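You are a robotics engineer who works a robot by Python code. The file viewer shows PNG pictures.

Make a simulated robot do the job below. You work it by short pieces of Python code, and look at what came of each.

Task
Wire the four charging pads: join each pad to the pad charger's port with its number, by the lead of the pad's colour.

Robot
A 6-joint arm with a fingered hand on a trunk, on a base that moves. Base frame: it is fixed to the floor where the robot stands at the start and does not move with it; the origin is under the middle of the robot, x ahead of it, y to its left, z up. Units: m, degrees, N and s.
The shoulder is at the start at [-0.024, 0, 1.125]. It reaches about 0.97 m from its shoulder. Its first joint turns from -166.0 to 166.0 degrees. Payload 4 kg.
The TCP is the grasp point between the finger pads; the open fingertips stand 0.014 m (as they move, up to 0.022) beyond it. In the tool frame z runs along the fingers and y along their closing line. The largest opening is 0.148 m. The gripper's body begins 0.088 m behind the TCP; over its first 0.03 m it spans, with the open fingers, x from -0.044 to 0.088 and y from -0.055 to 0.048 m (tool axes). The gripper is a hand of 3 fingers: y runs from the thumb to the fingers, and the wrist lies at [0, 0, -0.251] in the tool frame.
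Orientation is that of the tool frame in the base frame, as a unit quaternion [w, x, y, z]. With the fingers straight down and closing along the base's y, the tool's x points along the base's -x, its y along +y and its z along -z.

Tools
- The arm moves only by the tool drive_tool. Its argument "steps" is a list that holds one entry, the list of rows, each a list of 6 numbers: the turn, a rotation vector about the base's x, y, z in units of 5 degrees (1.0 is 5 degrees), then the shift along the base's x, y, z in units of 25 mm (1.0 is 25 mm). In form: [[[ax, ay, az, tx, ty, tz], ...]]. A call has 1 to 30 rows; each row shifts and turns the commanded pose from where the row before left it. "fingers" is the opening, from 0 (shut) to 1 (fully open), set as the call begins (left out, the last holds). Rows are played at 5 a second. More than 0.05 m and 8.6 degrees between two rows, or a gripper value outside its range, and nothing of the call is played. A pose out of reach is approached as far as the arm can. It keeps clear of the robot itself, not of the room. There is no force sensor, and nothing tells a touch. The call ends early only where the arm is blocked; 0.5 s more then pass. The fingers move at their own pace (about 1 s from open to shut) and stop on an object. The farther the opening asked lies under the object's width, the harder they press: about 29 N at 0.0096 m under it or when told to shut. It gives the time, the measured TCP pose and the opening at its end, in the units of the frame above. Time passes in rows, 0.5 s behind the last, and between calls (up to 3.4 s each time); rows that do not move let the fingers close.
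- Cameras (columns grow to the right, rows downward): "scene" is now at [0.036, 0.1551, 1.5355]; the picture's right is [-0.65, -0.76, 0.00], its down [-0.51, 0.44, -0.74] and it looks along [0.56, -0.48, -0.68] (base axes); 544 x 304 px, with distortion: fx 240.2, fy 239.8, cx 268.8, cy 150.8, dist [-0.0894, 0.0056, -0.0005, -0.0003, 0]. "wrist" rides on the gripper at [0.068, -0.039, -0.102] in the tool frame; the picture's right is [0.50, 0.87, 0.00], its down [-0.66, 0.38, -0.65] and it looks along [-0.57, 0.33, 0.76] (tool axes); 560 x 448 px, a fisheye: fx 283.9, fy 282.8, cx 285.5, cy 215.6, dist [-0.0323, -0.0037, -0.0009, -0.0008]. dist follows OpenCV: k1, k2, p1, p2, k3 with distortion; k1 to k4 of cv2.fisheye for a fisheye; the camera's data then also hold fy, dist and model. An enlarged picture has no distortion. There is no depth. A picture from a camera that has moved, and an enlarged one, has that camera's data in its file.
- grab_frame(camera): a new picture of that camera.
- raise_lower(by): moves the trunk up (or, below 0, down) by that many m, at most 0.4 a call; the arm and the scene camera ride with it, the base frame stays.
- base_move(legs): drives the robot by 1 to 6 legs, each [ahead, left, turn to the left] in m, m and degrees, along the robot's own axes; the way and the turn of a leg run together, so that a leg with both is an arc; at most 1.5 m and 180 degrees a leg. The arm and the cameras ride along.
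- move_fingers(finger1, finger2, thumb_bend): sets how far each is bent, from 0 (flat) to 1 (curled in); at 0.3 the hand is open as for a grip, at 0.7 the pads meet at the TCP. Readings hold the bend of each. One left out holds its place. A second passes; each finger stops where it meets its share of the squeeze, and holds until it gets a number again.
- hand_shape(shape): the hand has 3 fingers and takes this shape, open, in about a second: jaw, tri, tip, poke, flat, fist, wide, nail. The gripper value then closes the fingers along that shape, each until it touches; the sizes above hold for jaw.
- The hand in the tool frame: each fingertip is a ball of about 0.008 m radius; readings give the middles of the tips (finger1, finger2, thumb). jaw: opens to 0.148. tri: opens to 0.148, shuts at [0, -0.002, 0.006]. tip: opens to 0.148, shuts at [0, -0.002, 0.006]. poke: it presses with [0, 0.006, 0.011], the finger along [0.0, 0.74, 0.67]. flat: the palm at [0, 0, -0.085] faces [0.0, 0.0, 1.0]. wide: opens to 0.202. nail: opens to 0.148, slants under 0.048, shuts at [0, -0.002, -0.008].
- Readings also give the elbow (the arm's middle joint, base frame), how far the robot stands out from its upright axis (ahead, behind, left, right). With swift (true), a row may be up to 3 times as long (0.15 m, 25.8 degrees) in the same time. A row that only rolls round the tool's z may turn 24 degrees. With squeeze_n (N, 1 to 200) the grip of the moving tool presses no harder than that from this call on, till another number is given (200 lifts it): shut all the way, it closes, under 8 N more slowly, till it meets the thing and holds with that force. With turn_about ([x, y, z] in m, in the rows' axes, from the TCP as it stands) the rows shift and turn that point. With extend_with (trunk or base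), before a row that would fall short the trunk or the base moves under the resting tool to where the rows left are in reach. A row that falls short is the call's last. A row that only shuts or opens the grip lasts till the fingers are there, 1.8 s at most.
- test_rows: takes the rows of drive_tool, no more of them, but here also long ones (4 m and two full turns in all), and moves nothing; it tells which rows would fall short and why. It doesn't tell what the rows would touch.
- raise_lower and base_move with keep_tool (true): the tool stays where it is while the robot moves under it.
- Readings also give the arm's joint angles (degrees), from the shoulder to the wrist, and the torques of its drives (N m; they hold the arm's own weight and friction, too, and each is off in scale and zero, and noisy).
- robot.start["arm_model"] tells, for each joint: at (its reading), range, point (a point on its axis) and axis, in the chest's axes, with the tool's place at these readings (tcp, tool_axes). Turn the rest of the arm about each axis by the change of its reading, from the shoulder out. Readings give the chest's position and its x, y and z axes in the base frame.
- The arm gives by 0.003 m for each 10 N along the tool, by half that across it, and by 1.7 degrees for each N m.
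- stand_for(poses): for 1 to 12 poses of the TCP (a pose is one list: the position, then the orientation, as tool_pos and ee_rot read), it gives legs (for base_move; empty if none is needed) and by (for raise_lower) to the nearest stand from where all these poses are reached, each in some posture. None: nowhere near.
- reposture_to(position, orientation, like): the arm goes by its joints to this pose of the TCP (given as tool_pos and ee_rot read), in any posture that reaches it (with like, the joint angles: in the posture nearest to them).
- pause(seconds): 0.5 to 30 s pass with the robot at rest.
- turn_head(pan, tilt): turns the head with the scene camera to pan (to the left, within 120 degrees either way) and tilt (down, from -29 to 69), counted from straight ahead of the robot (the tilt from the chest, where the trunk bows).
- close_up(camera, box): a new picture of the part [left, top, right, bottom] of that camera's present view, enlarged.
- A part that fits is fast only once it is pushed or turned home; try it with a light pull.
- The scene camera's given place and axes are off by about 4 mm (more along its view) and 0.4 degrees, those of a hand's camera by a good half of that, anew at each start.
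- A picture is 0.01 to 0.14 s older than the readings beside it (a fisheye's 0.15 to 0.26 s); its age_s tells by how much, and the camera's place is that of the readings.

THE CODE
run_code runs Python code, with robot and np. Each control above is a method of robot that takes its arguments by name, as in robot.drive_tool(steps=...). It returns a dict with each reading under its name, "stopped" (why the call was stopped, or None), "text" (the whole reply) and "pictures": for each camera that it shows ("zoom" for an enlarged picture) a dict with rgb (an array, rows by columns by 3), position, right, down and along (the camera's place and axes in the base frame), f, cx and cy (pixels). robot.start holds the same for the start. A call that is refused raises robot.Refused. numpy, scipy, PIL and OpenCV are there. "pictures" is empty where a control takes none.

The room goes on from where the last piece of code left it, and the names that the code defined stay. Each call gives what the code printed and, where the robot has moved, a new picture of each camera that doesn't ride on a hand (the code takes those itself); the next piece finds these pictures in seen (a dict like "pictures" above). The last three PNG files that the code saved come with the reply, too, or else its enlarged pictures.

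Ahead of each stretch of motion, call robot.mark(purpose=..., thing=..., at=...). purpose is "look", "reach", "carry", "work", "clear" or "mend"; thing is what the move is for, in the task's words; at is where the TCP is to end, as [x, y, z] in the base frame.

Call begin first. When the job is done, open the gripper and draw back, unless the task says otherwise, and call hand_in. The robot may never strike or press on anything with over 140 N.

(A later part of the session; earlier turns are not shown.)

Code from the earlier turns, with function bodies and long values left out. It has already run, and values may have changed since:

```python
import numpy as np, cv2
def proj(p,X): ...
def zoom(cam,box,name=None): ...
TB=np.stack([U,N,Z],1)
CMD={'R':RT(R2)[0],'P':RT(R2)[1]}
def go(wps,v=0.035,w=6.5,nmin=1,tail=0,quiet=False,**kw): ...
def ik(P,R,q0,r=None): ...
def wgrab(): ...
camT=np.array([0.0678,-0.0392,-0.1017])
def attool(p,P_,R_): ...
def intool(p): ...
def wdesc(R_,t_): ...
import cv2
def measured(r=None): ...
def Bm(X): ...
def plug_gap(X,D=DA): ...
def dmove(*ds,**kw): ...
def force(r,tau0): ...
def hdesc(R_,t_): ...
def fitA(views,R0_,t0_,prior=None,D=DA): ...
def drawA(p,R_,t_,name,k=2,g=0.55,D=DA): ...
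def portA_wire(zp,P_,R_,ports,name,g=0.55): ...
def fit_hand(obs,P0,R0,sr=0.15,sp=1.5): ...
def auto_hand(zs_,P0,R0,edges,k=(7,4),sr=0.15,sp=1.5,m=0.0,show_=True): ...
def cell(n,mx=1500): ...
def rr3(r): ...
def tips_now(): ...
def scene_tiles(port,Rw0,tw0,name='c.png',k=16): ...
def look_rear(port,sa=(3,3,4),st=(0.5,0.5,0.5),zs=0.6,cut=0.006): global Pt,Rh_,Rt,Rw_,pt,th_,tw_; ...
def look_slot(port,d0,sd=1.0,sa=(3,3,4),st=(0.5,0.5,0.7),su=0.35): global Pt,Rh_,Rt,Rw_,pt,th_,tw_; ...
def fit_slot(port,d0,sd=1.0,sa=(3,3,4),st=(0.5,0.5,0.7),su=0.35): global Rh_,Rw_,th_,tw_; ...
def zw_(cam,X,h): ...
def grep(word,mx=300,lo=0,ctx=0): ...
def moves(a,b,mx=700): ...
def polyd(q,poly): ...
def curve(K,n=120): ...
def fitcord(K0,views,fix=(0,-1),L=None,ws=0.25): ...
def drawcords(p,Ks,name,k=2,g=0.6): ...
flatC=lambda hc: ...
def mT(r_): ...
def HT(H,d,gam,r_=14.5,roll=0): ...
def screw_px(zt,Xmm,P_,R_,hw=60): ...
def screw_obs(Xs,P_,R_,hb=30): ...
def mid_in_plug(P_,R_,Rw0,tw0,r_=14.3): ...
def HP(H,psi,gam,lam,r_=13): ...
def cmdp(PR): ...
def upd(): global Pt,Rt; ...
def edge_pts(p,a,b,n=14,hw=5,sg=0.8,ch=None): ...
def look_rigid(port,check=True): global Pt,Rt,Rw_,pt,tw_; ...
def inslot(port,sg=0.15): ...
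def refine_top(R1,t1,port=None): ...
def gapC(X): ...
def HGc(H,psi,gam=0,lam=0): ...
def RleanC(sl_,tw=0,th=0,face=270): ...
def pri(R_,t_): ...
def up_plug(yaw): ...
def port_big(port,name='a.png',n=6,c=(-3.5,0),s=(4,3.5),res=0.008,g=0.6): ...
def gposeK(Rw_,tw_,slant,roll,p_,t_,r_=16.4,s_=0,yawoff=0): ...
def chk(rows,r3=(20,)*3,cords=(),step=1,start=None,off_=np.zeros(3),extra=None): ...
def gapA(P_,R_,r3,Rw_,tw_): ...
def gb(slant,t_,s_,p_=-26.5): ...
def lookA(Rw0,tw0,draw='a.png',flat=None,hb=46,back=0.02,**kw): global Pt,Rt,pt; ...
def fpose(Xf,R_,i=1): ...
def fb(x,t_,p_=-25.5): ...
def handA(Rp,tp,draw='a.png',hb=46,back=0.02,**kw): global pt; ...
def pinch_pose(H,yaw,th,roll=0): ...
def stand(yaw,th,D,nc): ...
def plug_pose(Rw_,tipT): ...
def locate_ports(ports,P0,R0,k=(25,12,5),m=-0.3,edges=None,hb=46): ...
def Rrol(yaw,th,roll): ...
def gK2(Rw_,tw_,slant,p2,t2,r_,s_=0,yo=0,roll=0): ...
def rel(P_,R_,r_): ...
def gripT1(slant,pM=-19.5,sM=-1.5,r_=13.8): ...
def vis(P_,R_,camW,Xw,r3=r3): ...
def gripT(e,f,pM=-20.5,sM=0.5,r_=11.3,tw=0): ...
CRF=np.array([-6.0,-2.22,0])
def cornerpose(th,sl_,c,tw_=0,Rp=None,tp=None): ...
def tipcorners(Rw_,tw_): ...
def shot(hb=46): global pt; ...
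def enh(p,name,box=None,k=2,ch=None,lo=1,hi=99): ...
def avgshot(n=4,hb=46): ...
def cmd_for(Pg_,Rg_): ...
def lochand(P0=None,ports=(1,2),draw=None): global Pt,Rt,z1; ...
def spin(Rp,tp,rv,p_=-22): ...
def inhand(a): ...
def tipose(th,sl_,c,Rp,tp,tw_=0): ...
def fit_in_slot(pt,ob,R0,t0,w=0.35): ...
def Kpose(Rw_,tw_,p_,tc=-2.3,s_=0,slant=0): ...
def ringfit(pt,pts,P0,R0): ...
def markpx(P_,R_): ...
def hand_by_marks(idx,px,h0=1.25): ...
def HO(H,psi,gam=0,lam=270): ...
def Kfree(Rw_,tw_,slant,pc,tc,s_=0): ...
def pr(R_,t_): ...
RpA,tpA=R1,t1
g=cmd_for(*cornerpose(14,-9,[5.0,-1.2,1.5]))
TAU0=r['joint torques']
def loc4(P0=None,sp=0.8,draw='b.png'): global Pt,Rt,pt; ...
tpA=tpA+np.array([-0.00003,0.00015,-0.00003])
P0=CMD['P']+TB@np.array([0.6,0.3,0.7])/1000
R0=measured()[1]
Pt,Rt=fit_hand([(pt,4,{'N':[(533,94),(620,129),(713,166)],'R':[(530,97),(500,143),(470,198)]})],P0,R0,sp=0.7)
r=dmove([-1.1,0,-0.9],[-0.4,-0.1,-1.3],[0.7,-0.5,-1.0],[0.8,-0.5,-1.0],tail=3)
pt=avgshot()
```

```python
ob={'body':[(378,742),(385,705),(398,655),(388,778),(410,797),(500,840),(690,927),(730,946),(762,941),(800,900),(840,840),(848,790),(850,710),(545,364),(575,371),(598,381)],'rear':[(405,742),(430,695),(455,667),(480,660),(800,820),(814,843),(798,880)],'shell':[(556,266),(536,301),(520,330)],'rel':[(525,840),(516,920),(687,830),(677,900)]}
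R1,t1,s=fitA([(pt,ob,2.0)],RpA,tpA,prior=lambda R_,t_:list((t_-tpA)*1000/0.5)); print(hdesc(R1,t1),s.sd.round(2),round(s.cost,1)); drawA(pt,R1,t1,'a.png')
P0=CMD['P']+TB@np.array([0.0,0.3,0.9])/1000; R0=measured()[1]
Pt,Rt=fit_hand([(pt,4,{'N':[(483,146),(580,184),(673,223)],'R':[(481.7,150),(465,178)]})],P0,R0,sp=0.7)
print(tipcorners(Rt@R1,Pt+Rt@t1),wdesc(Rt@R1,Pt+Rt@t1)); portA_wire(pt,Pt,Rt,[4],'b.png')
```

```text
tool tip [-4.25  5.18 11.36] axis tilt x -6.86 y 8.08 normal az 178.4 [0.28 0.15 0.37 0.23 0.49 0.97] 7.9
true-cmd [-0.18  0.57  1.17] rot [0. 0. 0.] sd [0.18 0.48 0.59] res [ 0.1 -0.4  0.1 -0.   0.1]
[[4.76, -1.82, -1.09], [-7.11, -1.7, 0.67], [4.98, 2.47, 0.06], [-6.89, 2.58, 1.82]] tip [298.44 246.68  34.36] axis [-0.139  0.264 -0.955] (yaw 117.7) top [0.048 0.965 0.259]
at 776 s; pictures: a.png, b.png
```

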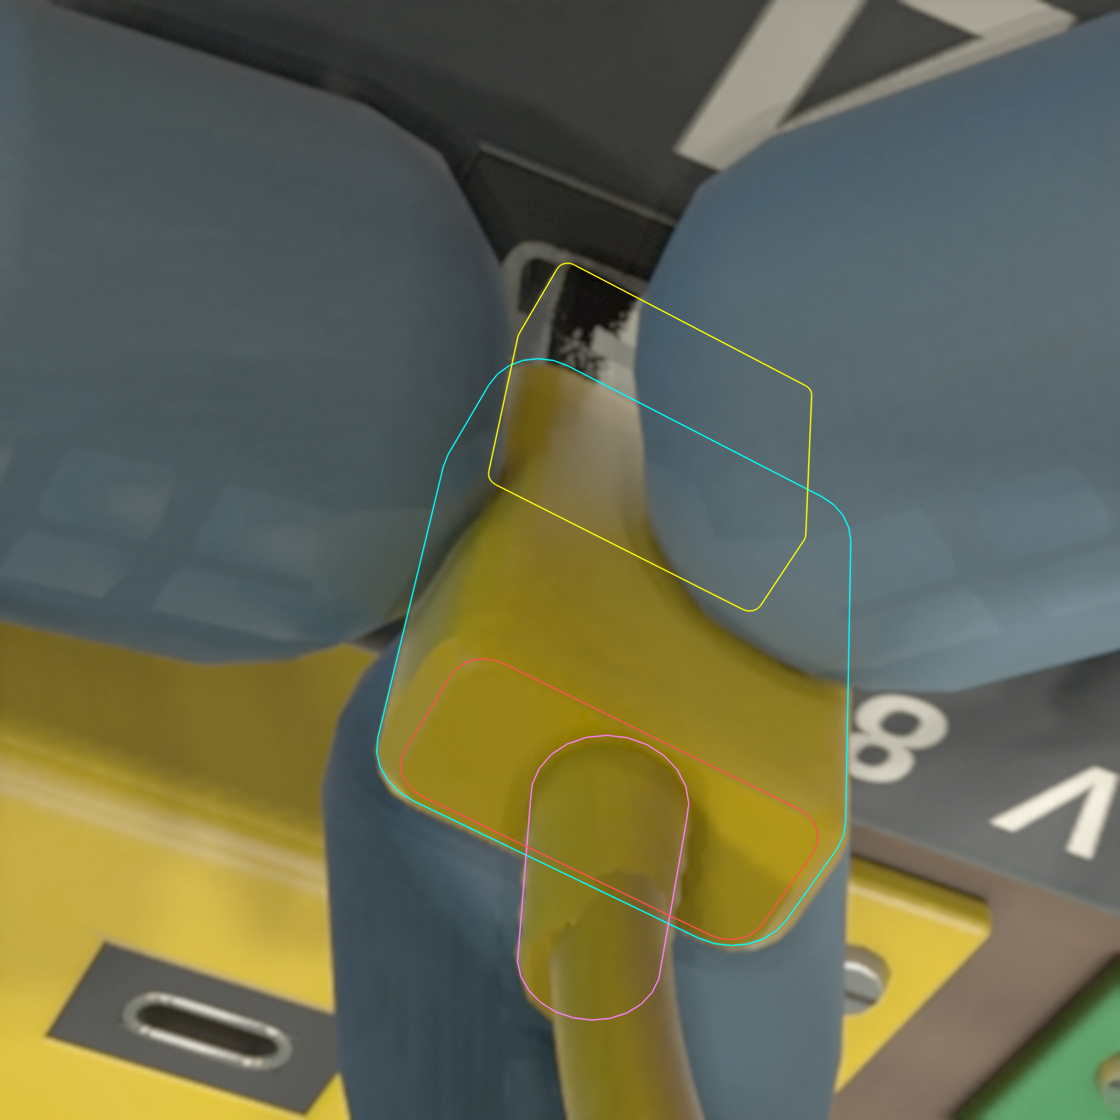

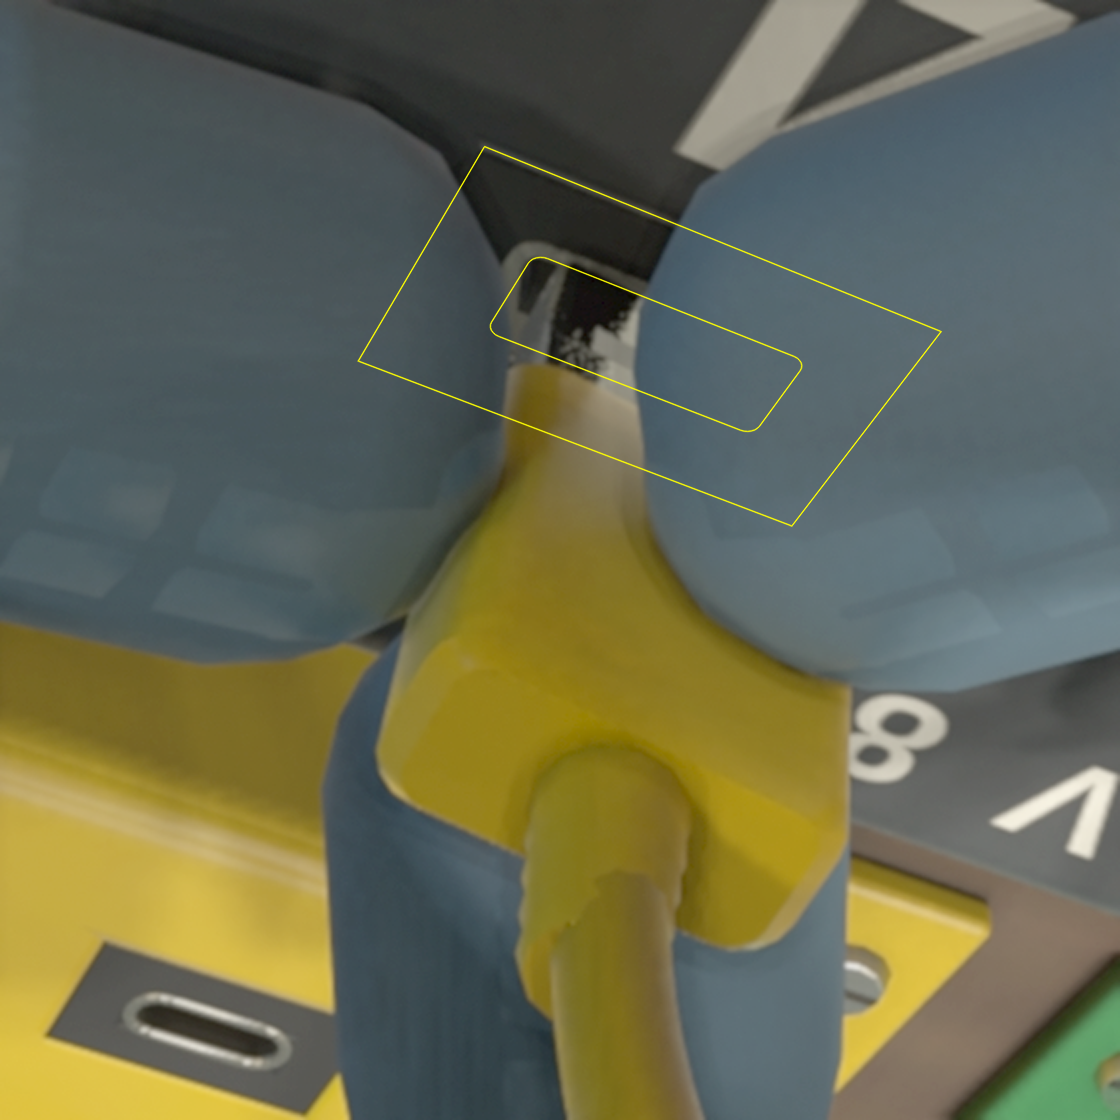

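```python
RpA,tpA=R1,t1
W=[cornerpose(14.5,-8,[6.2,-1.85,-1.3]),cornerpose(13.2,-7,[6.2,-1.85,-2.2]),cornerpose(11,-5,[6.1,-1.8,-3.5])]
r=go([cmd_for(*w_) for w_ in W],v=0.0013,w=1.6,tail=3); print(rr3(r),(force(r,TAU0)@TB).round(1))
pt=avgshot(); drawA(pt,RpA,tpA,'a.png'); enh(pt,'c.png',box=[210,45,380,225],k=6,hi=97)
Pt,Rt=W[-1][0],measured()[1]; portA_wire(pt,Pt,Rt,[4],'b.png')
```

```text
t 778.2 tcp(T) [303.8525 242.4012  43.2   ] err mm(T) [-0.3858  1.5505  1.6498] rot err [ 0.4382 -0.0019 -0.2964] stopped None
 bend [0.74, 0.74, 0.61] tips [[0.0089, 0.0052, -0.0105], [-0.0099, 0.0054, -0.0099], [-0.001, -0.0118, -0.0106]] 
 q [5.5, 46.9, 0.0, 81.0, -2.0, 40.5, -91.2] tau [2.7, -21.31, 0.38, -4.74, -0.38, -0.18, -0.13]
[10.3 11.3 11.8] [-0.2 -2.2  2.6]
at 778 s; pictures: scene, a.png, c.png, b.png
```

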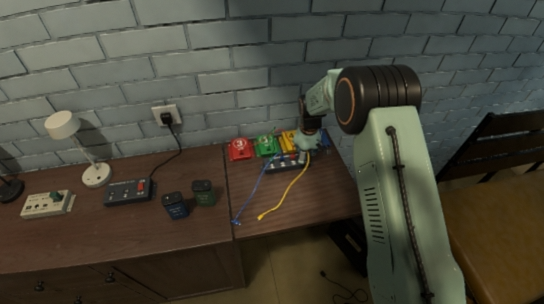

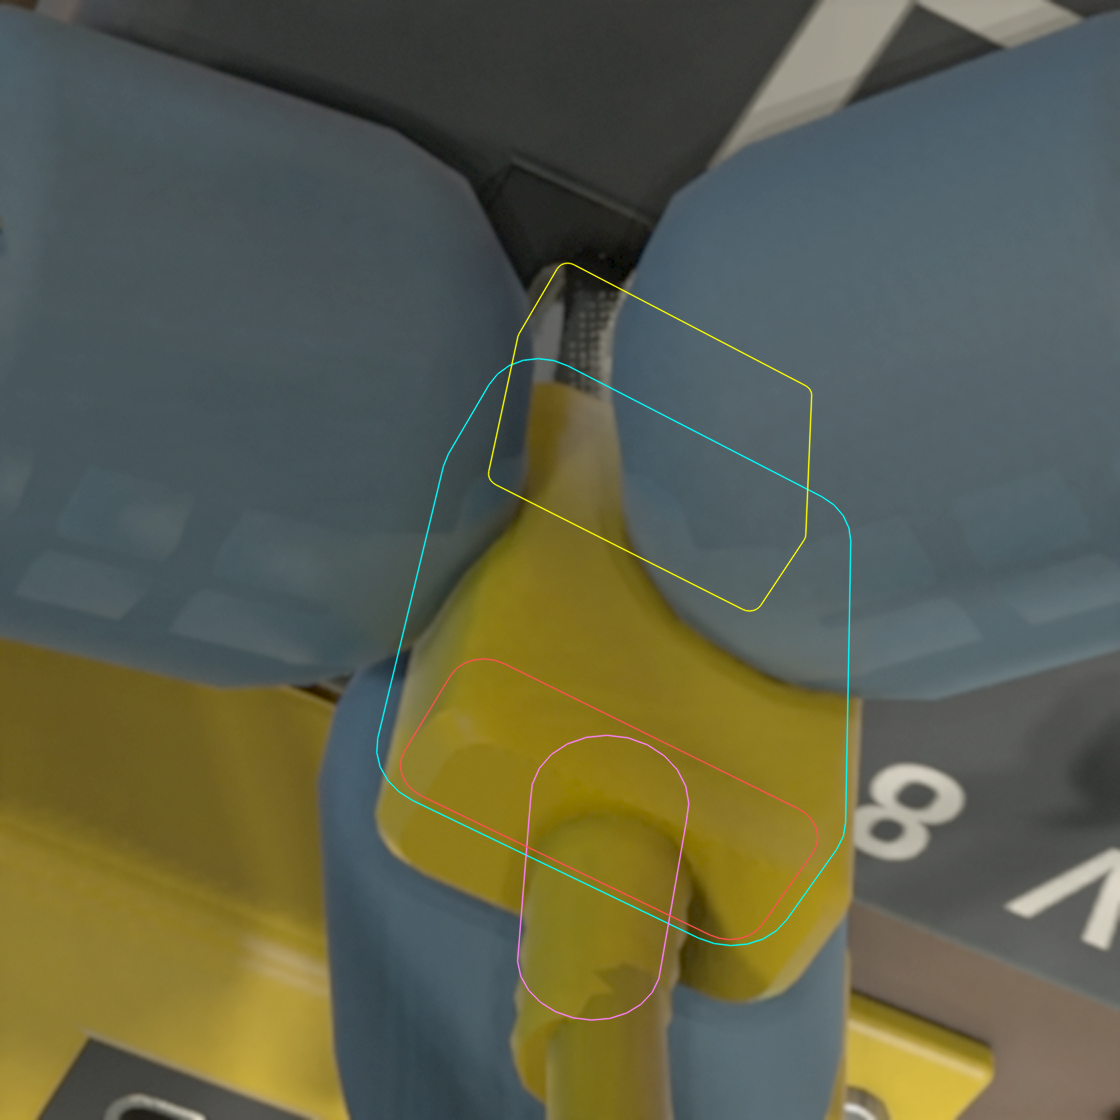

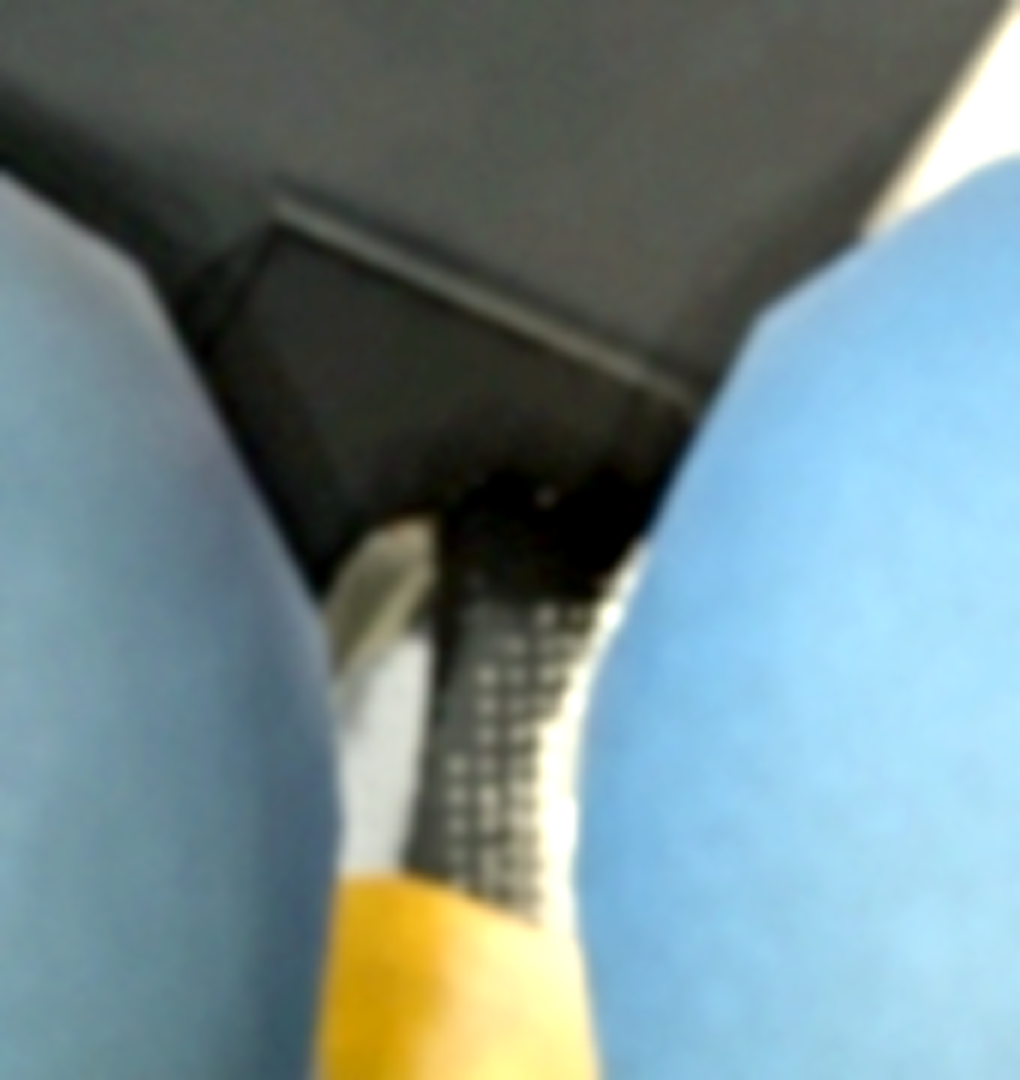

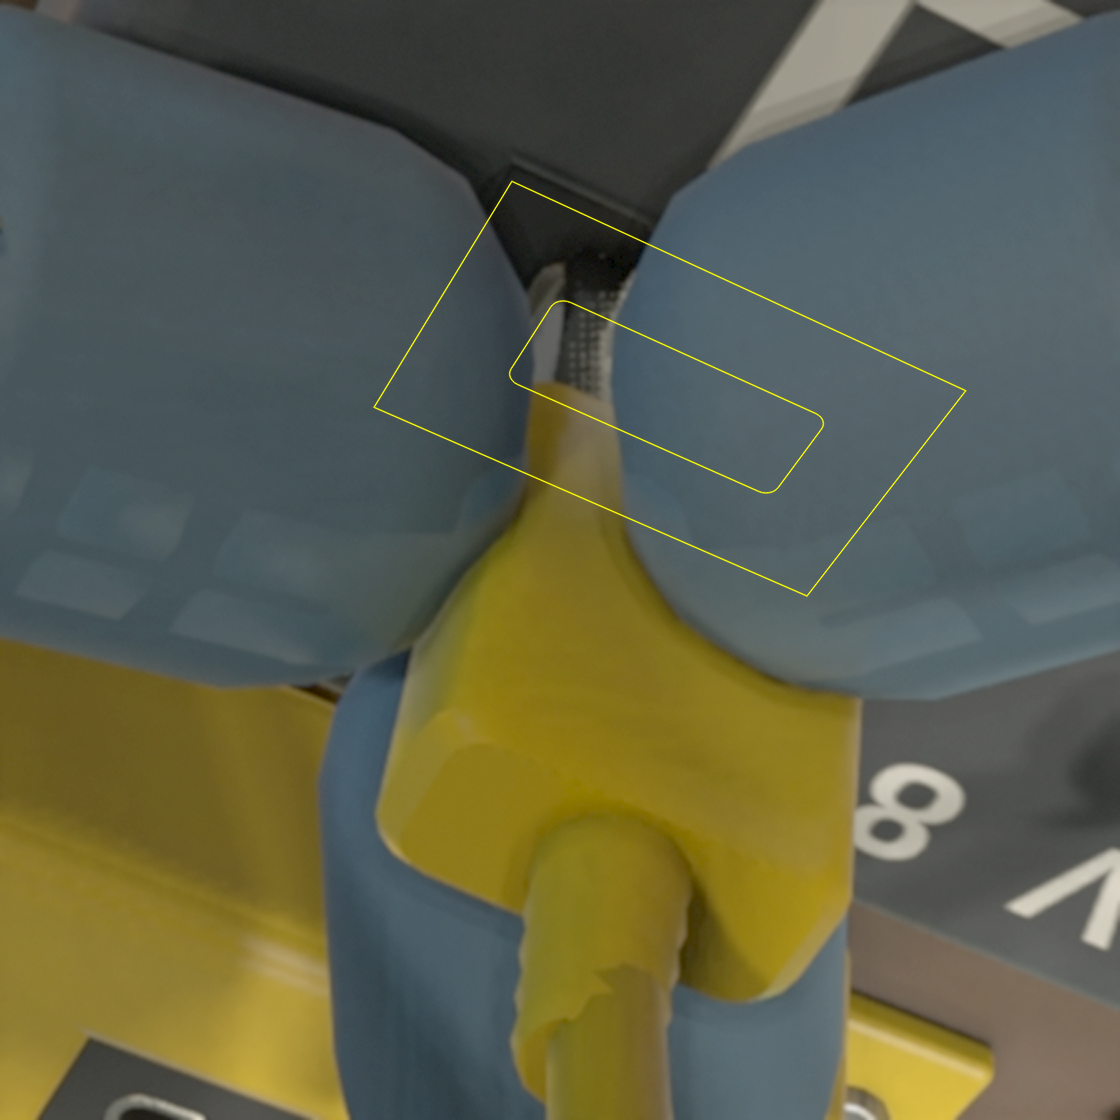

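```python
ob={'body':[(377,815),(388,760),(405,690),(414,658),(385,845),(410,866),(500,906),(700,992),(740,1001),(775,990),(815,940),(850,895),(855,820),(860,720),(555,382),(585,392),(605,402)],'rear':[(412,800),(445,757),(478,743),(520,758),(812,895),(812,925)],'rel':[(526,900),(515,1010),(690,890),(680,960)]}
R1,t1,s=fitA([(pt,ob,2.0)],*spin(RpA,tpA,[4,0,0])); print(hdesc(R1,t1),s.sd.round(2),round(s.cost,1)); drawA(pt,R1,t1,'a.png')
X=(tips_now()-t1)@R1*1000; print(X.round(1).tolist(),plug_gap(X).round(1))
P0=CMD['P']+TB@np.array([-0.2,1.2,2.0])/1000; R0=measured()[1]
Pt,Rt=fit_hand([(pt,4,{'N':[(514,160),(580,190),(648,223)],'R':[(511,166),(490,203)]})],P0,R0,sp=0.7)
print(tipcorners(Rt@R1,Pt+Rt@t1),wdesc(Rt@R1,Pt+Rt@t1)); portA_wire(pt,Pt,Rt,[4],'b.png')
pz=avgshot(6,hb=23); q=proj(intool(wgrab()),t1+R1@np.array([-6,-2.2,-2])/1000)[0]
ims=[zoom('wrist',[q[0]-14,q[1]-14,q[0]+14,q[1]+14]) for _ in range(6)]; pz=dict(ims[0]); pz['rgb']=np.mean([i['rgb'].astype(float) for i in ims],0).astype(np.uint8); enh(pz,'c.png',hi=90,lo=0.2)
```

```text
tool tip [-2.02  4.96  9.66] axis tilt x -0.95 y 6.45 normal az 175.9 [0.31 0.29 0.4  0.43 0.47 0.9 ] 3.2
[[2.3, -9.4, -20.3], [0.8, 9.5, -19.9], [-15.3, -1.8, -22.0]] [5.5 5.6 7.5]
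true-cmd [-0.31  1.01  1.9 ] rot [-0. -0.  0.] sd [0.16 0.4  0.59] res [-0.  -0.2  0.3  0.2 -0.2]
[[6.02, -3.52, -0.84], [-5.95, -3.89, -0.03], [5.91, 0.9, -0.42], [-6.06, 0.53, 0.38]] tip [299.48 244.8   33.77] axis [-0.07   0.091 -0.993] (yaw 127.4) top [-0.024  0.995  0.093]
at 778 s; pictures: scene, a.png, b.png, c.png
```

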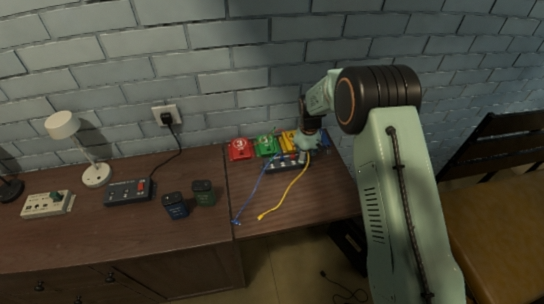

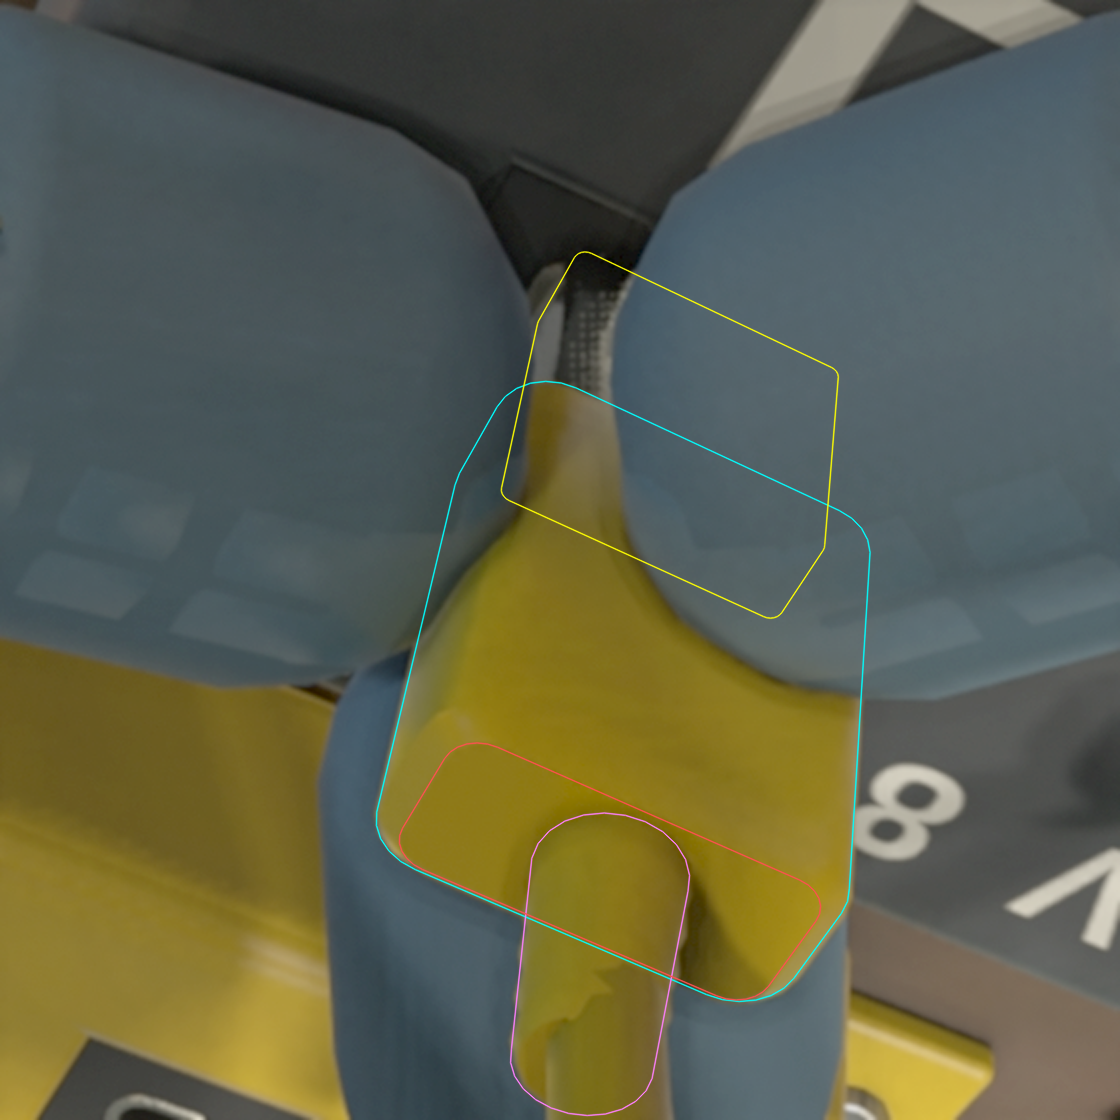

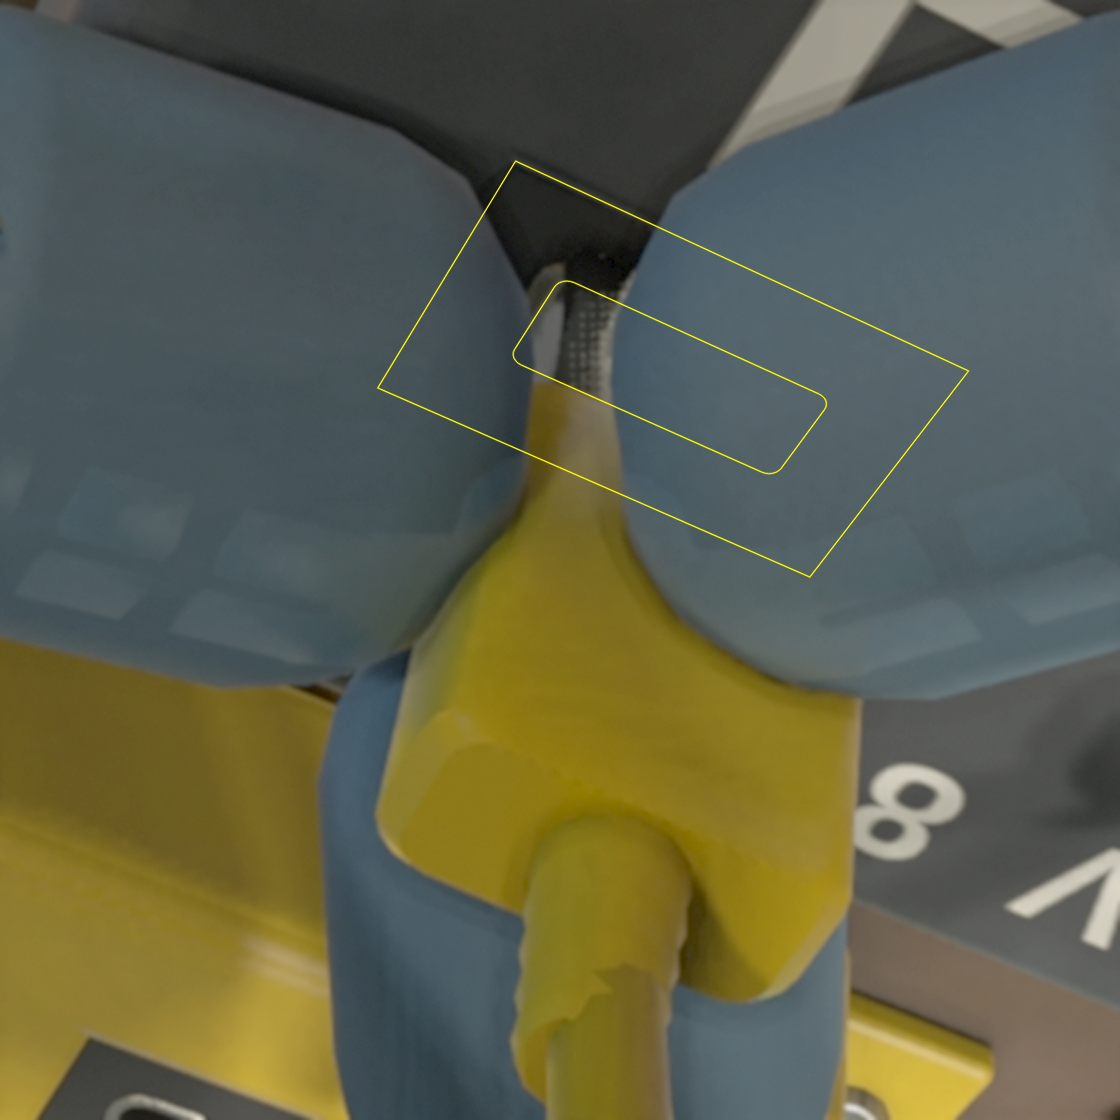

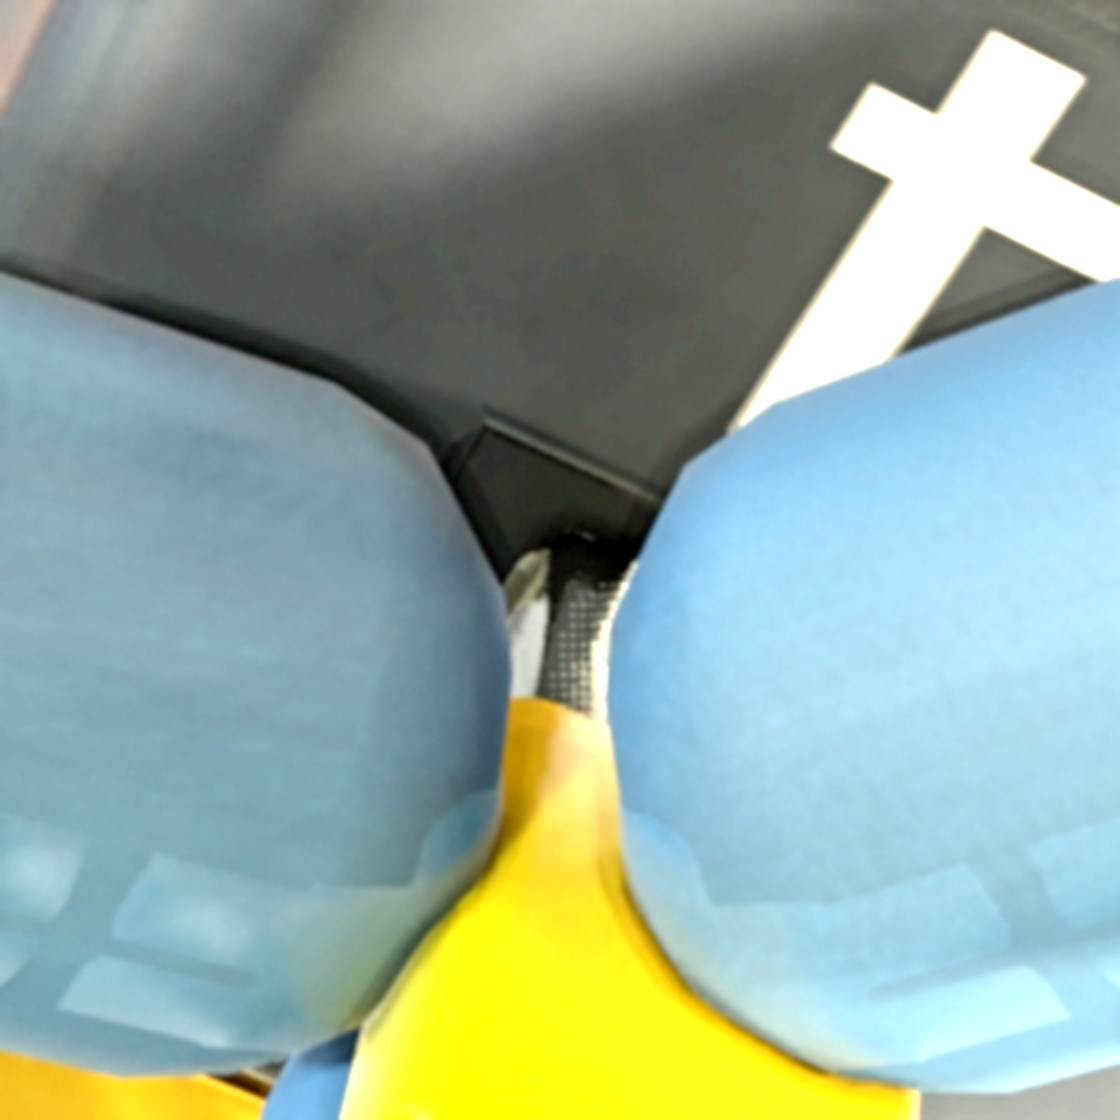

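```python
c=t1+R1@CRF/1000; los=(c-camT)/np.linalg.norm(c-camT); k=0.89/abs((Rt@los)[2])/1000; print(k*1000)
RpA,tpA=R1,t1-los*k; print(tipcorners(Rt@RpA,Pt+Rt@tpA))
offU=TB@np.array([0.3,0.4,0.8])/1000; dR=Rt@CMD['R'].T
def cmdU(P_,R_): return P_-offU,dR.T@R_
g1=cmdU(*cornerpose(6,-4.5,[6.2,-3.8,1.0])); g2=cmdU(*cornerpose(13,-8.5,[5.0,-1.2,1.3]))
print((g1[0]-CMD['P'])@TB*1000,(g2[0]-CMD['P'])@TB*1000,(-g2[1][:,2]@TB).round(2))
robot.mark(purpose='mend',thing="yellow lead's wide plug: off port 4's rim and over the slot again",at=[float(x) for x in g2[0]])
r=go([g1,g2],v=0.002,w=2.2,tail=3); print(rr3(r),(force(r,TAU0)@TB).round(1)); TAU0=r['joint torques']
pt=avgshot(); drawA(pt,RpA,tpA,'a.png'); enh(pt,'c.png',box=[210,45,380,225],k=6,hi=97)
```

```text
1.1220601995191894
[[6.26, -4.16, 0.05], [-5.7, -4.53, 0.86], [6.15, 0.26, 0.47], [-5.81, -0.11, 1.27]]
[-0.5798  0.9251  2.0629] [-1.135   2.4006  2.3542] [ 0.04 -0.19  0.98]
t 780.3 tcp(T) [303.5863 245.666   44.5   ] err mm(T) [0.4831 2.4148 0.5956] rot err [ 0.2753 -0.0616 -0.2836] stopped None
 bend [0.74, 0.74, 0.61] tips [[0.0093, 0.0046, -0.0093], [-0.0099, 0.0054, -0.0099], [-0.001, -0.0118, -0.0106]] 
 q [7.6, 43.9, 0.0, 88.2, 8.9, 29.7, -99.3] tau [1.58, -22.5, 0.36, -5.52, -0.01, -0.44, -0.04]
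[10.4 11.3 11.8] [ 0.3 -0.2  1.2]
at 780 s; pictures: scene, a.png, c.png
```

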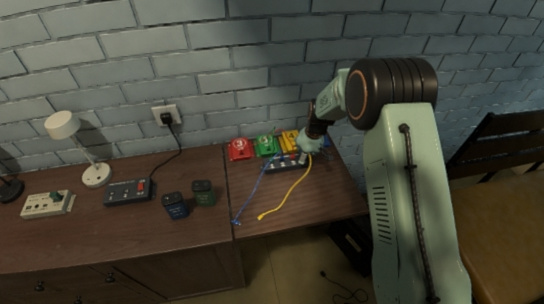

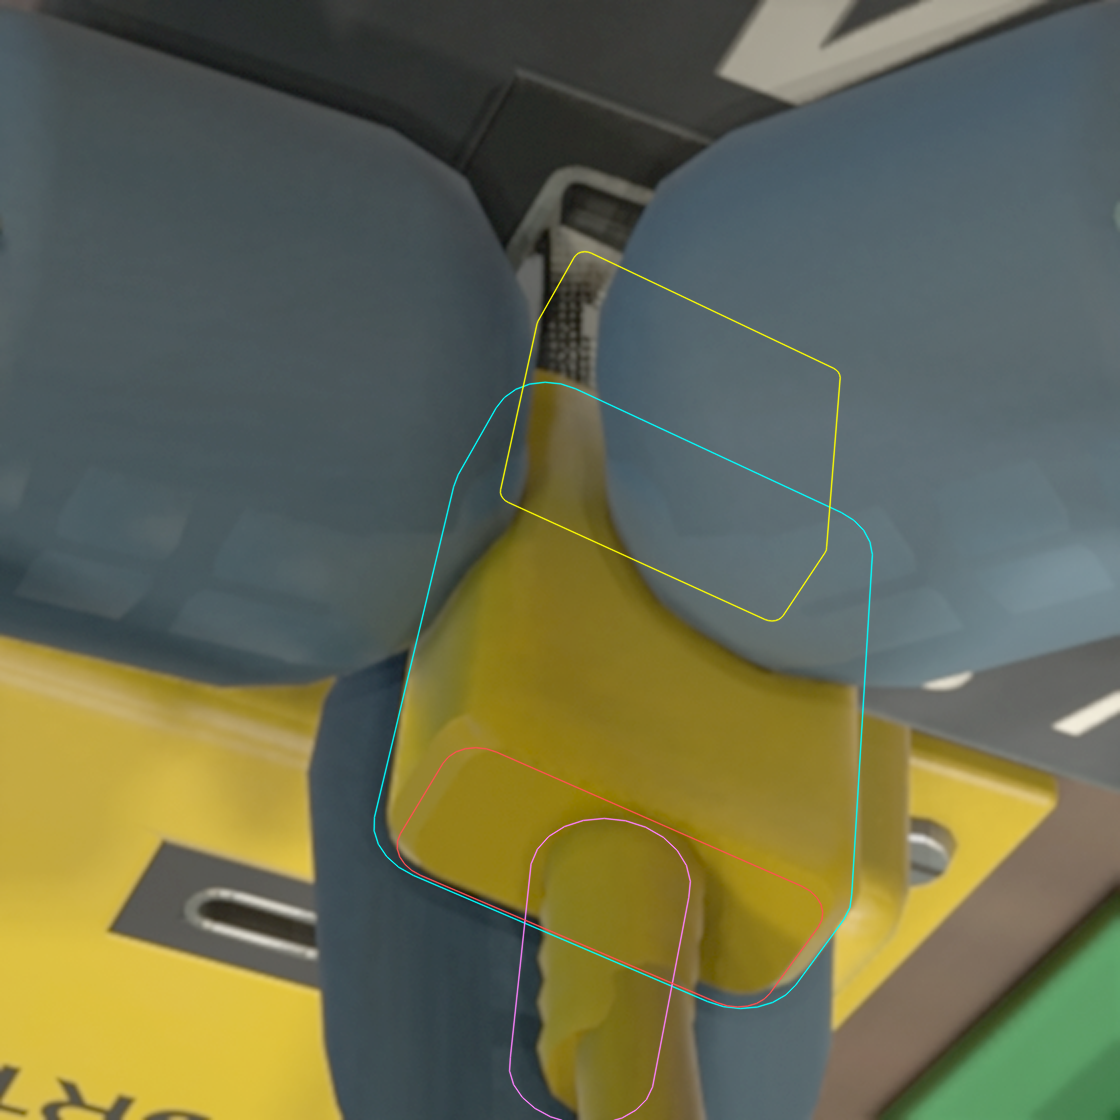

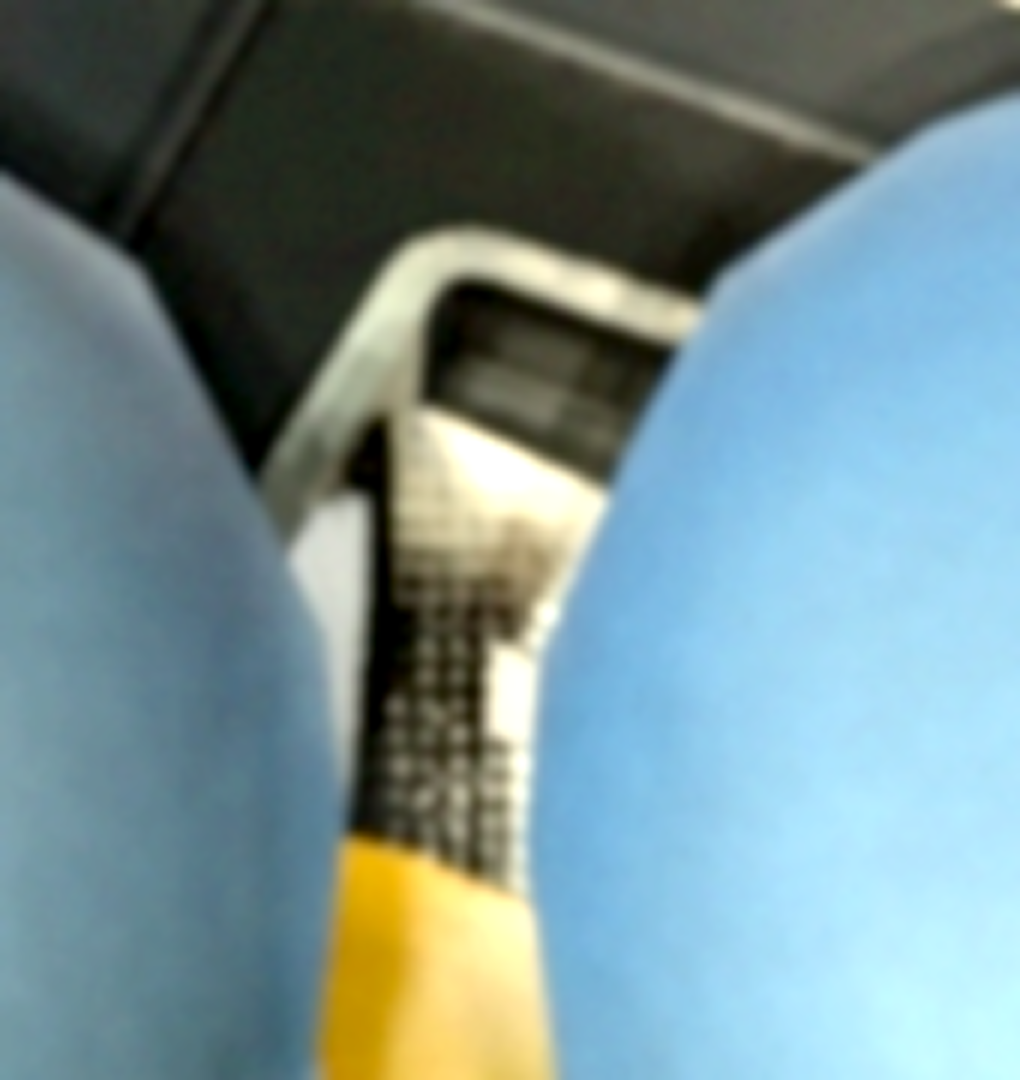

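```python
ob={'body':[(388,808),(393,765),(402,700),(410,660),(396,843),(420,868),(500,900),(710,985),(750,993),(780,983),(820,935),(850,890),(856,800),(858,700),(545,370),(570,378),(595,390)],'rear':[(415,815),(450,765),(480,748),(530,765),(812,893),(815,920)],'shell':[(563,226),(593,240),(620,253),(548,230),(533,250),(518,273)],'rel':[(541,900),(538,1020),(703,900),(696,970)]}
R1,t1,s=fitA([(pt,ob,2.0)],RpA,tpA); print(hdesc(R1,t1),s.sd.round(2),round(s.cost,1)); drawA(pt,R1,t1,'a.png')
X=(tips_now()-t1)@R1*1000; print(X.round(1).tolist(),plug_gap(X).round(1))
P0=CMD['P']+TB@np.array([0.5,0.9,0.8])/1000; R0=measured()[1]
Pt,Rt=fit_hand([(pt,4,{'N':[(519,72),(610,106),(705,141)],'R':[(517,78),(490,122),(465,168)]})],P0,R0,sp=0.7)
print(tipcorners(Rt@R1,Pt+Rt@t1),wdesc(Rt@R1,Pt+Rt@t1)); portA_wire(pt,Pt,Rt,[4],'b.png')
c=t1+R1@CRF/1000; los=Rt@(c-camT); print((los@TB/abs(los[2])).round(2))
```

```text
tool tip [-1.9   3.45 10.43] axis tilt x -0.16 y 2.82 normal az 177.6 [0.3  0.18 0.46 0.25 0.37 1.09] 9.4
[[1.3, -9.6, -20.9], [1.4, 9.5, -20.8], [-15.2, -1.3, -21.8]] [5.6 5.6 7.4]
true-cmd [0.33 1.16 1.08] rot [ 0. -0.  0.] sd [0.18 0.5  0.57] res [-0.1  0.   0.  -0.2  0.3 -0.1]
[[6.18, -0.09, 0.31], [-5.76, 0.43, 1.42], [6.45, 4.25, 1.2], [-5.48, 4.77, 2.31]] tip [299.85 248.64  35.31] axis [-0.082  0.204 -0.976] (yaw 111.9) top [0.061 0.978 0.199]
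[-0.35  0.96 -1.  ]
at 780 s; pictures: scene, a.png, b.png
```

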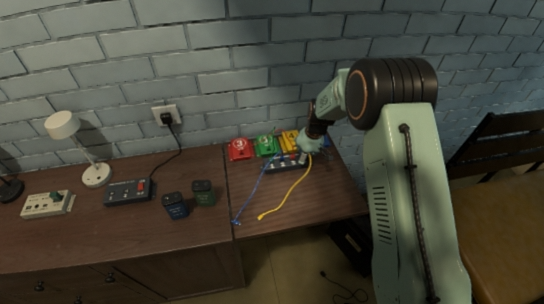

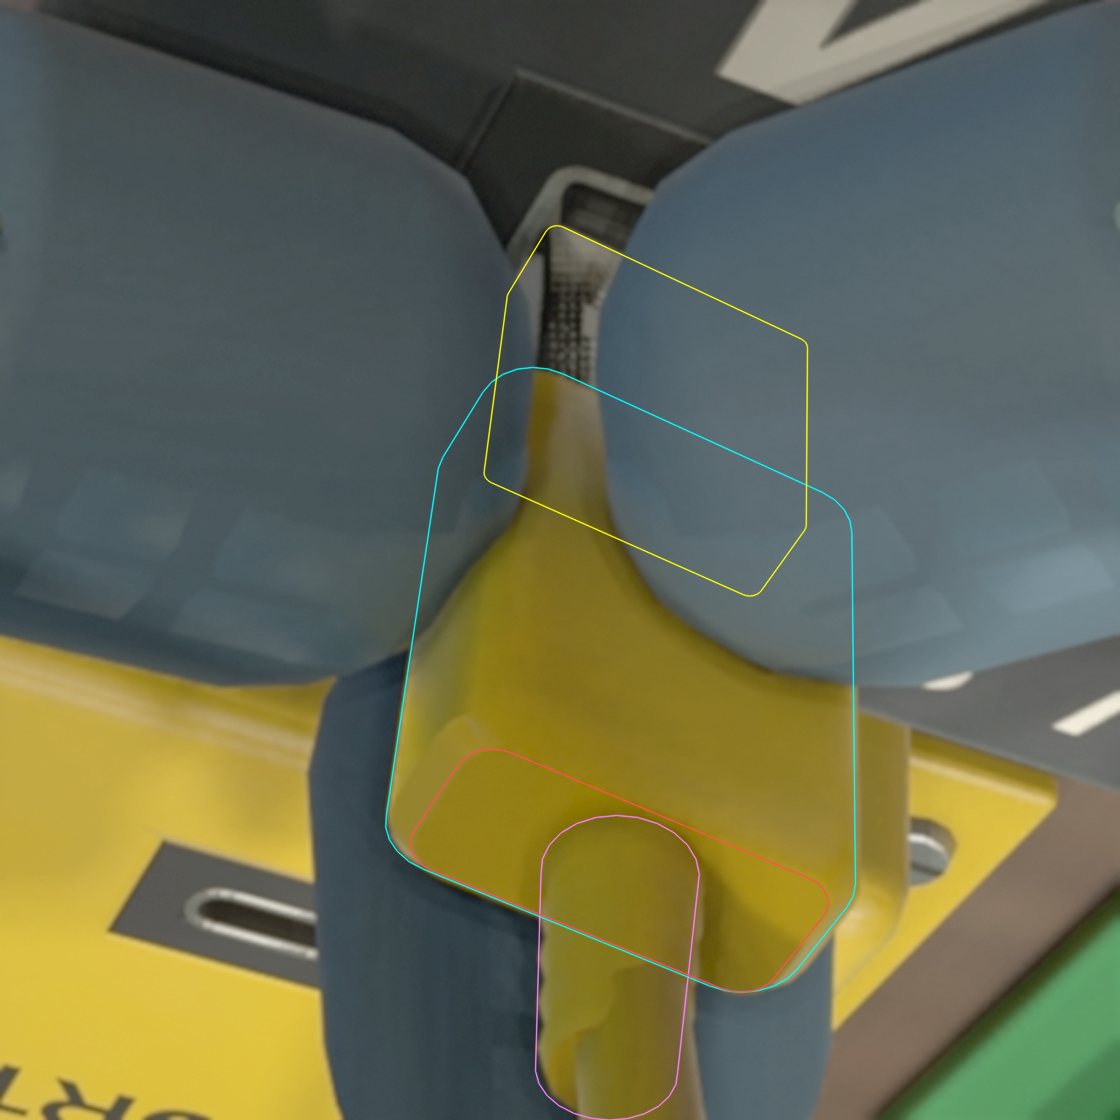

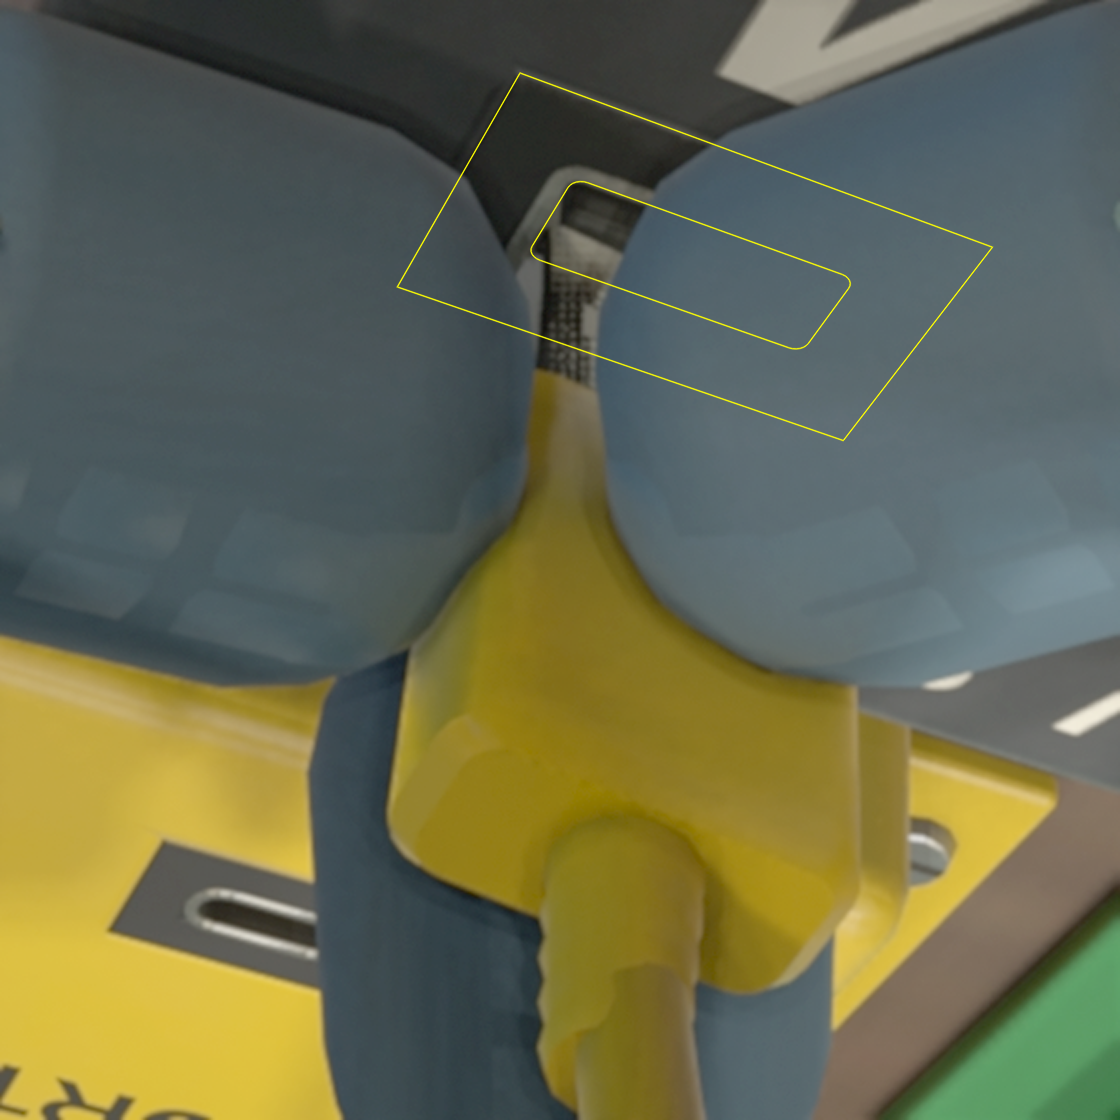

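```python
def unbias(R_,t_,dh):
    c=t_+R_@CRF/1000; los=(c-camT)/np.linalg.norm(c-camT); return t_-los*dh/abs((Rt@los)[2])/1000
RpA,tpA=R1,unbias(R1,t1,0.6); print(tipcorners(Rt@RpA,Pt+Rt@tpA))
g=cmd_for(*cornerpose(13,-8,[5.1,-1.05,0.7])); print((g[0]-CMD['P'])@TB*1000,(-g[1][:,2]@TB).round(2),ik(*g,np.array(r['joint angles'])))
robot.mark(purpose='work',thing="yellow lead's wide plug into port 4",at=[float(x) for x in Bm([299.5,246.3,42])[0]])
r=go([g],v=0.002,w=1.6,tail=3); print(rr3(r),(force(r,TAU0)@TB).round(1)); TAU0=r['joint torques']
pt=avgshot(); drawA(pt,RpA,tpA,'a.png'); enh(pt,'c.png',box=[210,15,380,205],k=6,hi=97)
```

```text
[[6.39, -0.67, 0.91], [-5.55, -0.15, 2.02], [6.66, 3.68, 1.8], [-5.28, 4.2, 2.91]]
[-0.7647 -0.7369 -0.1467] [ 0.09 -0.21  0.97] (array([   9. ,   43.7,    0. ,   89.4,   17.1,   28.9, -109.9]), 0.0)
t 781.8 tcp(T) [304.5378 243.2381  45.2   ] err mm(T) [2.1991 0.7238 1.4423] rot err [ 0.1149  0.1997 -0.1664] stopped None
 bend [0.74, 0.74, 0.61] tips [[0.0093, 0.0046, -0.0093], [-0.0099, 0.0054, -0.0099], [-0.001, -0.0118, -0.0106]] 
 q [9.1, 43.7, 0.0, 89.4, 17.4, 28.9, -110.0] tau [1.48, -22.5, 0.16, -5.76, -0.03, -0.37, -0.06]
[10.4 11.3 11.8] [-0.3  0.1 -0.7]
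at 782 s; pictures: scene, a.png, c.png
```

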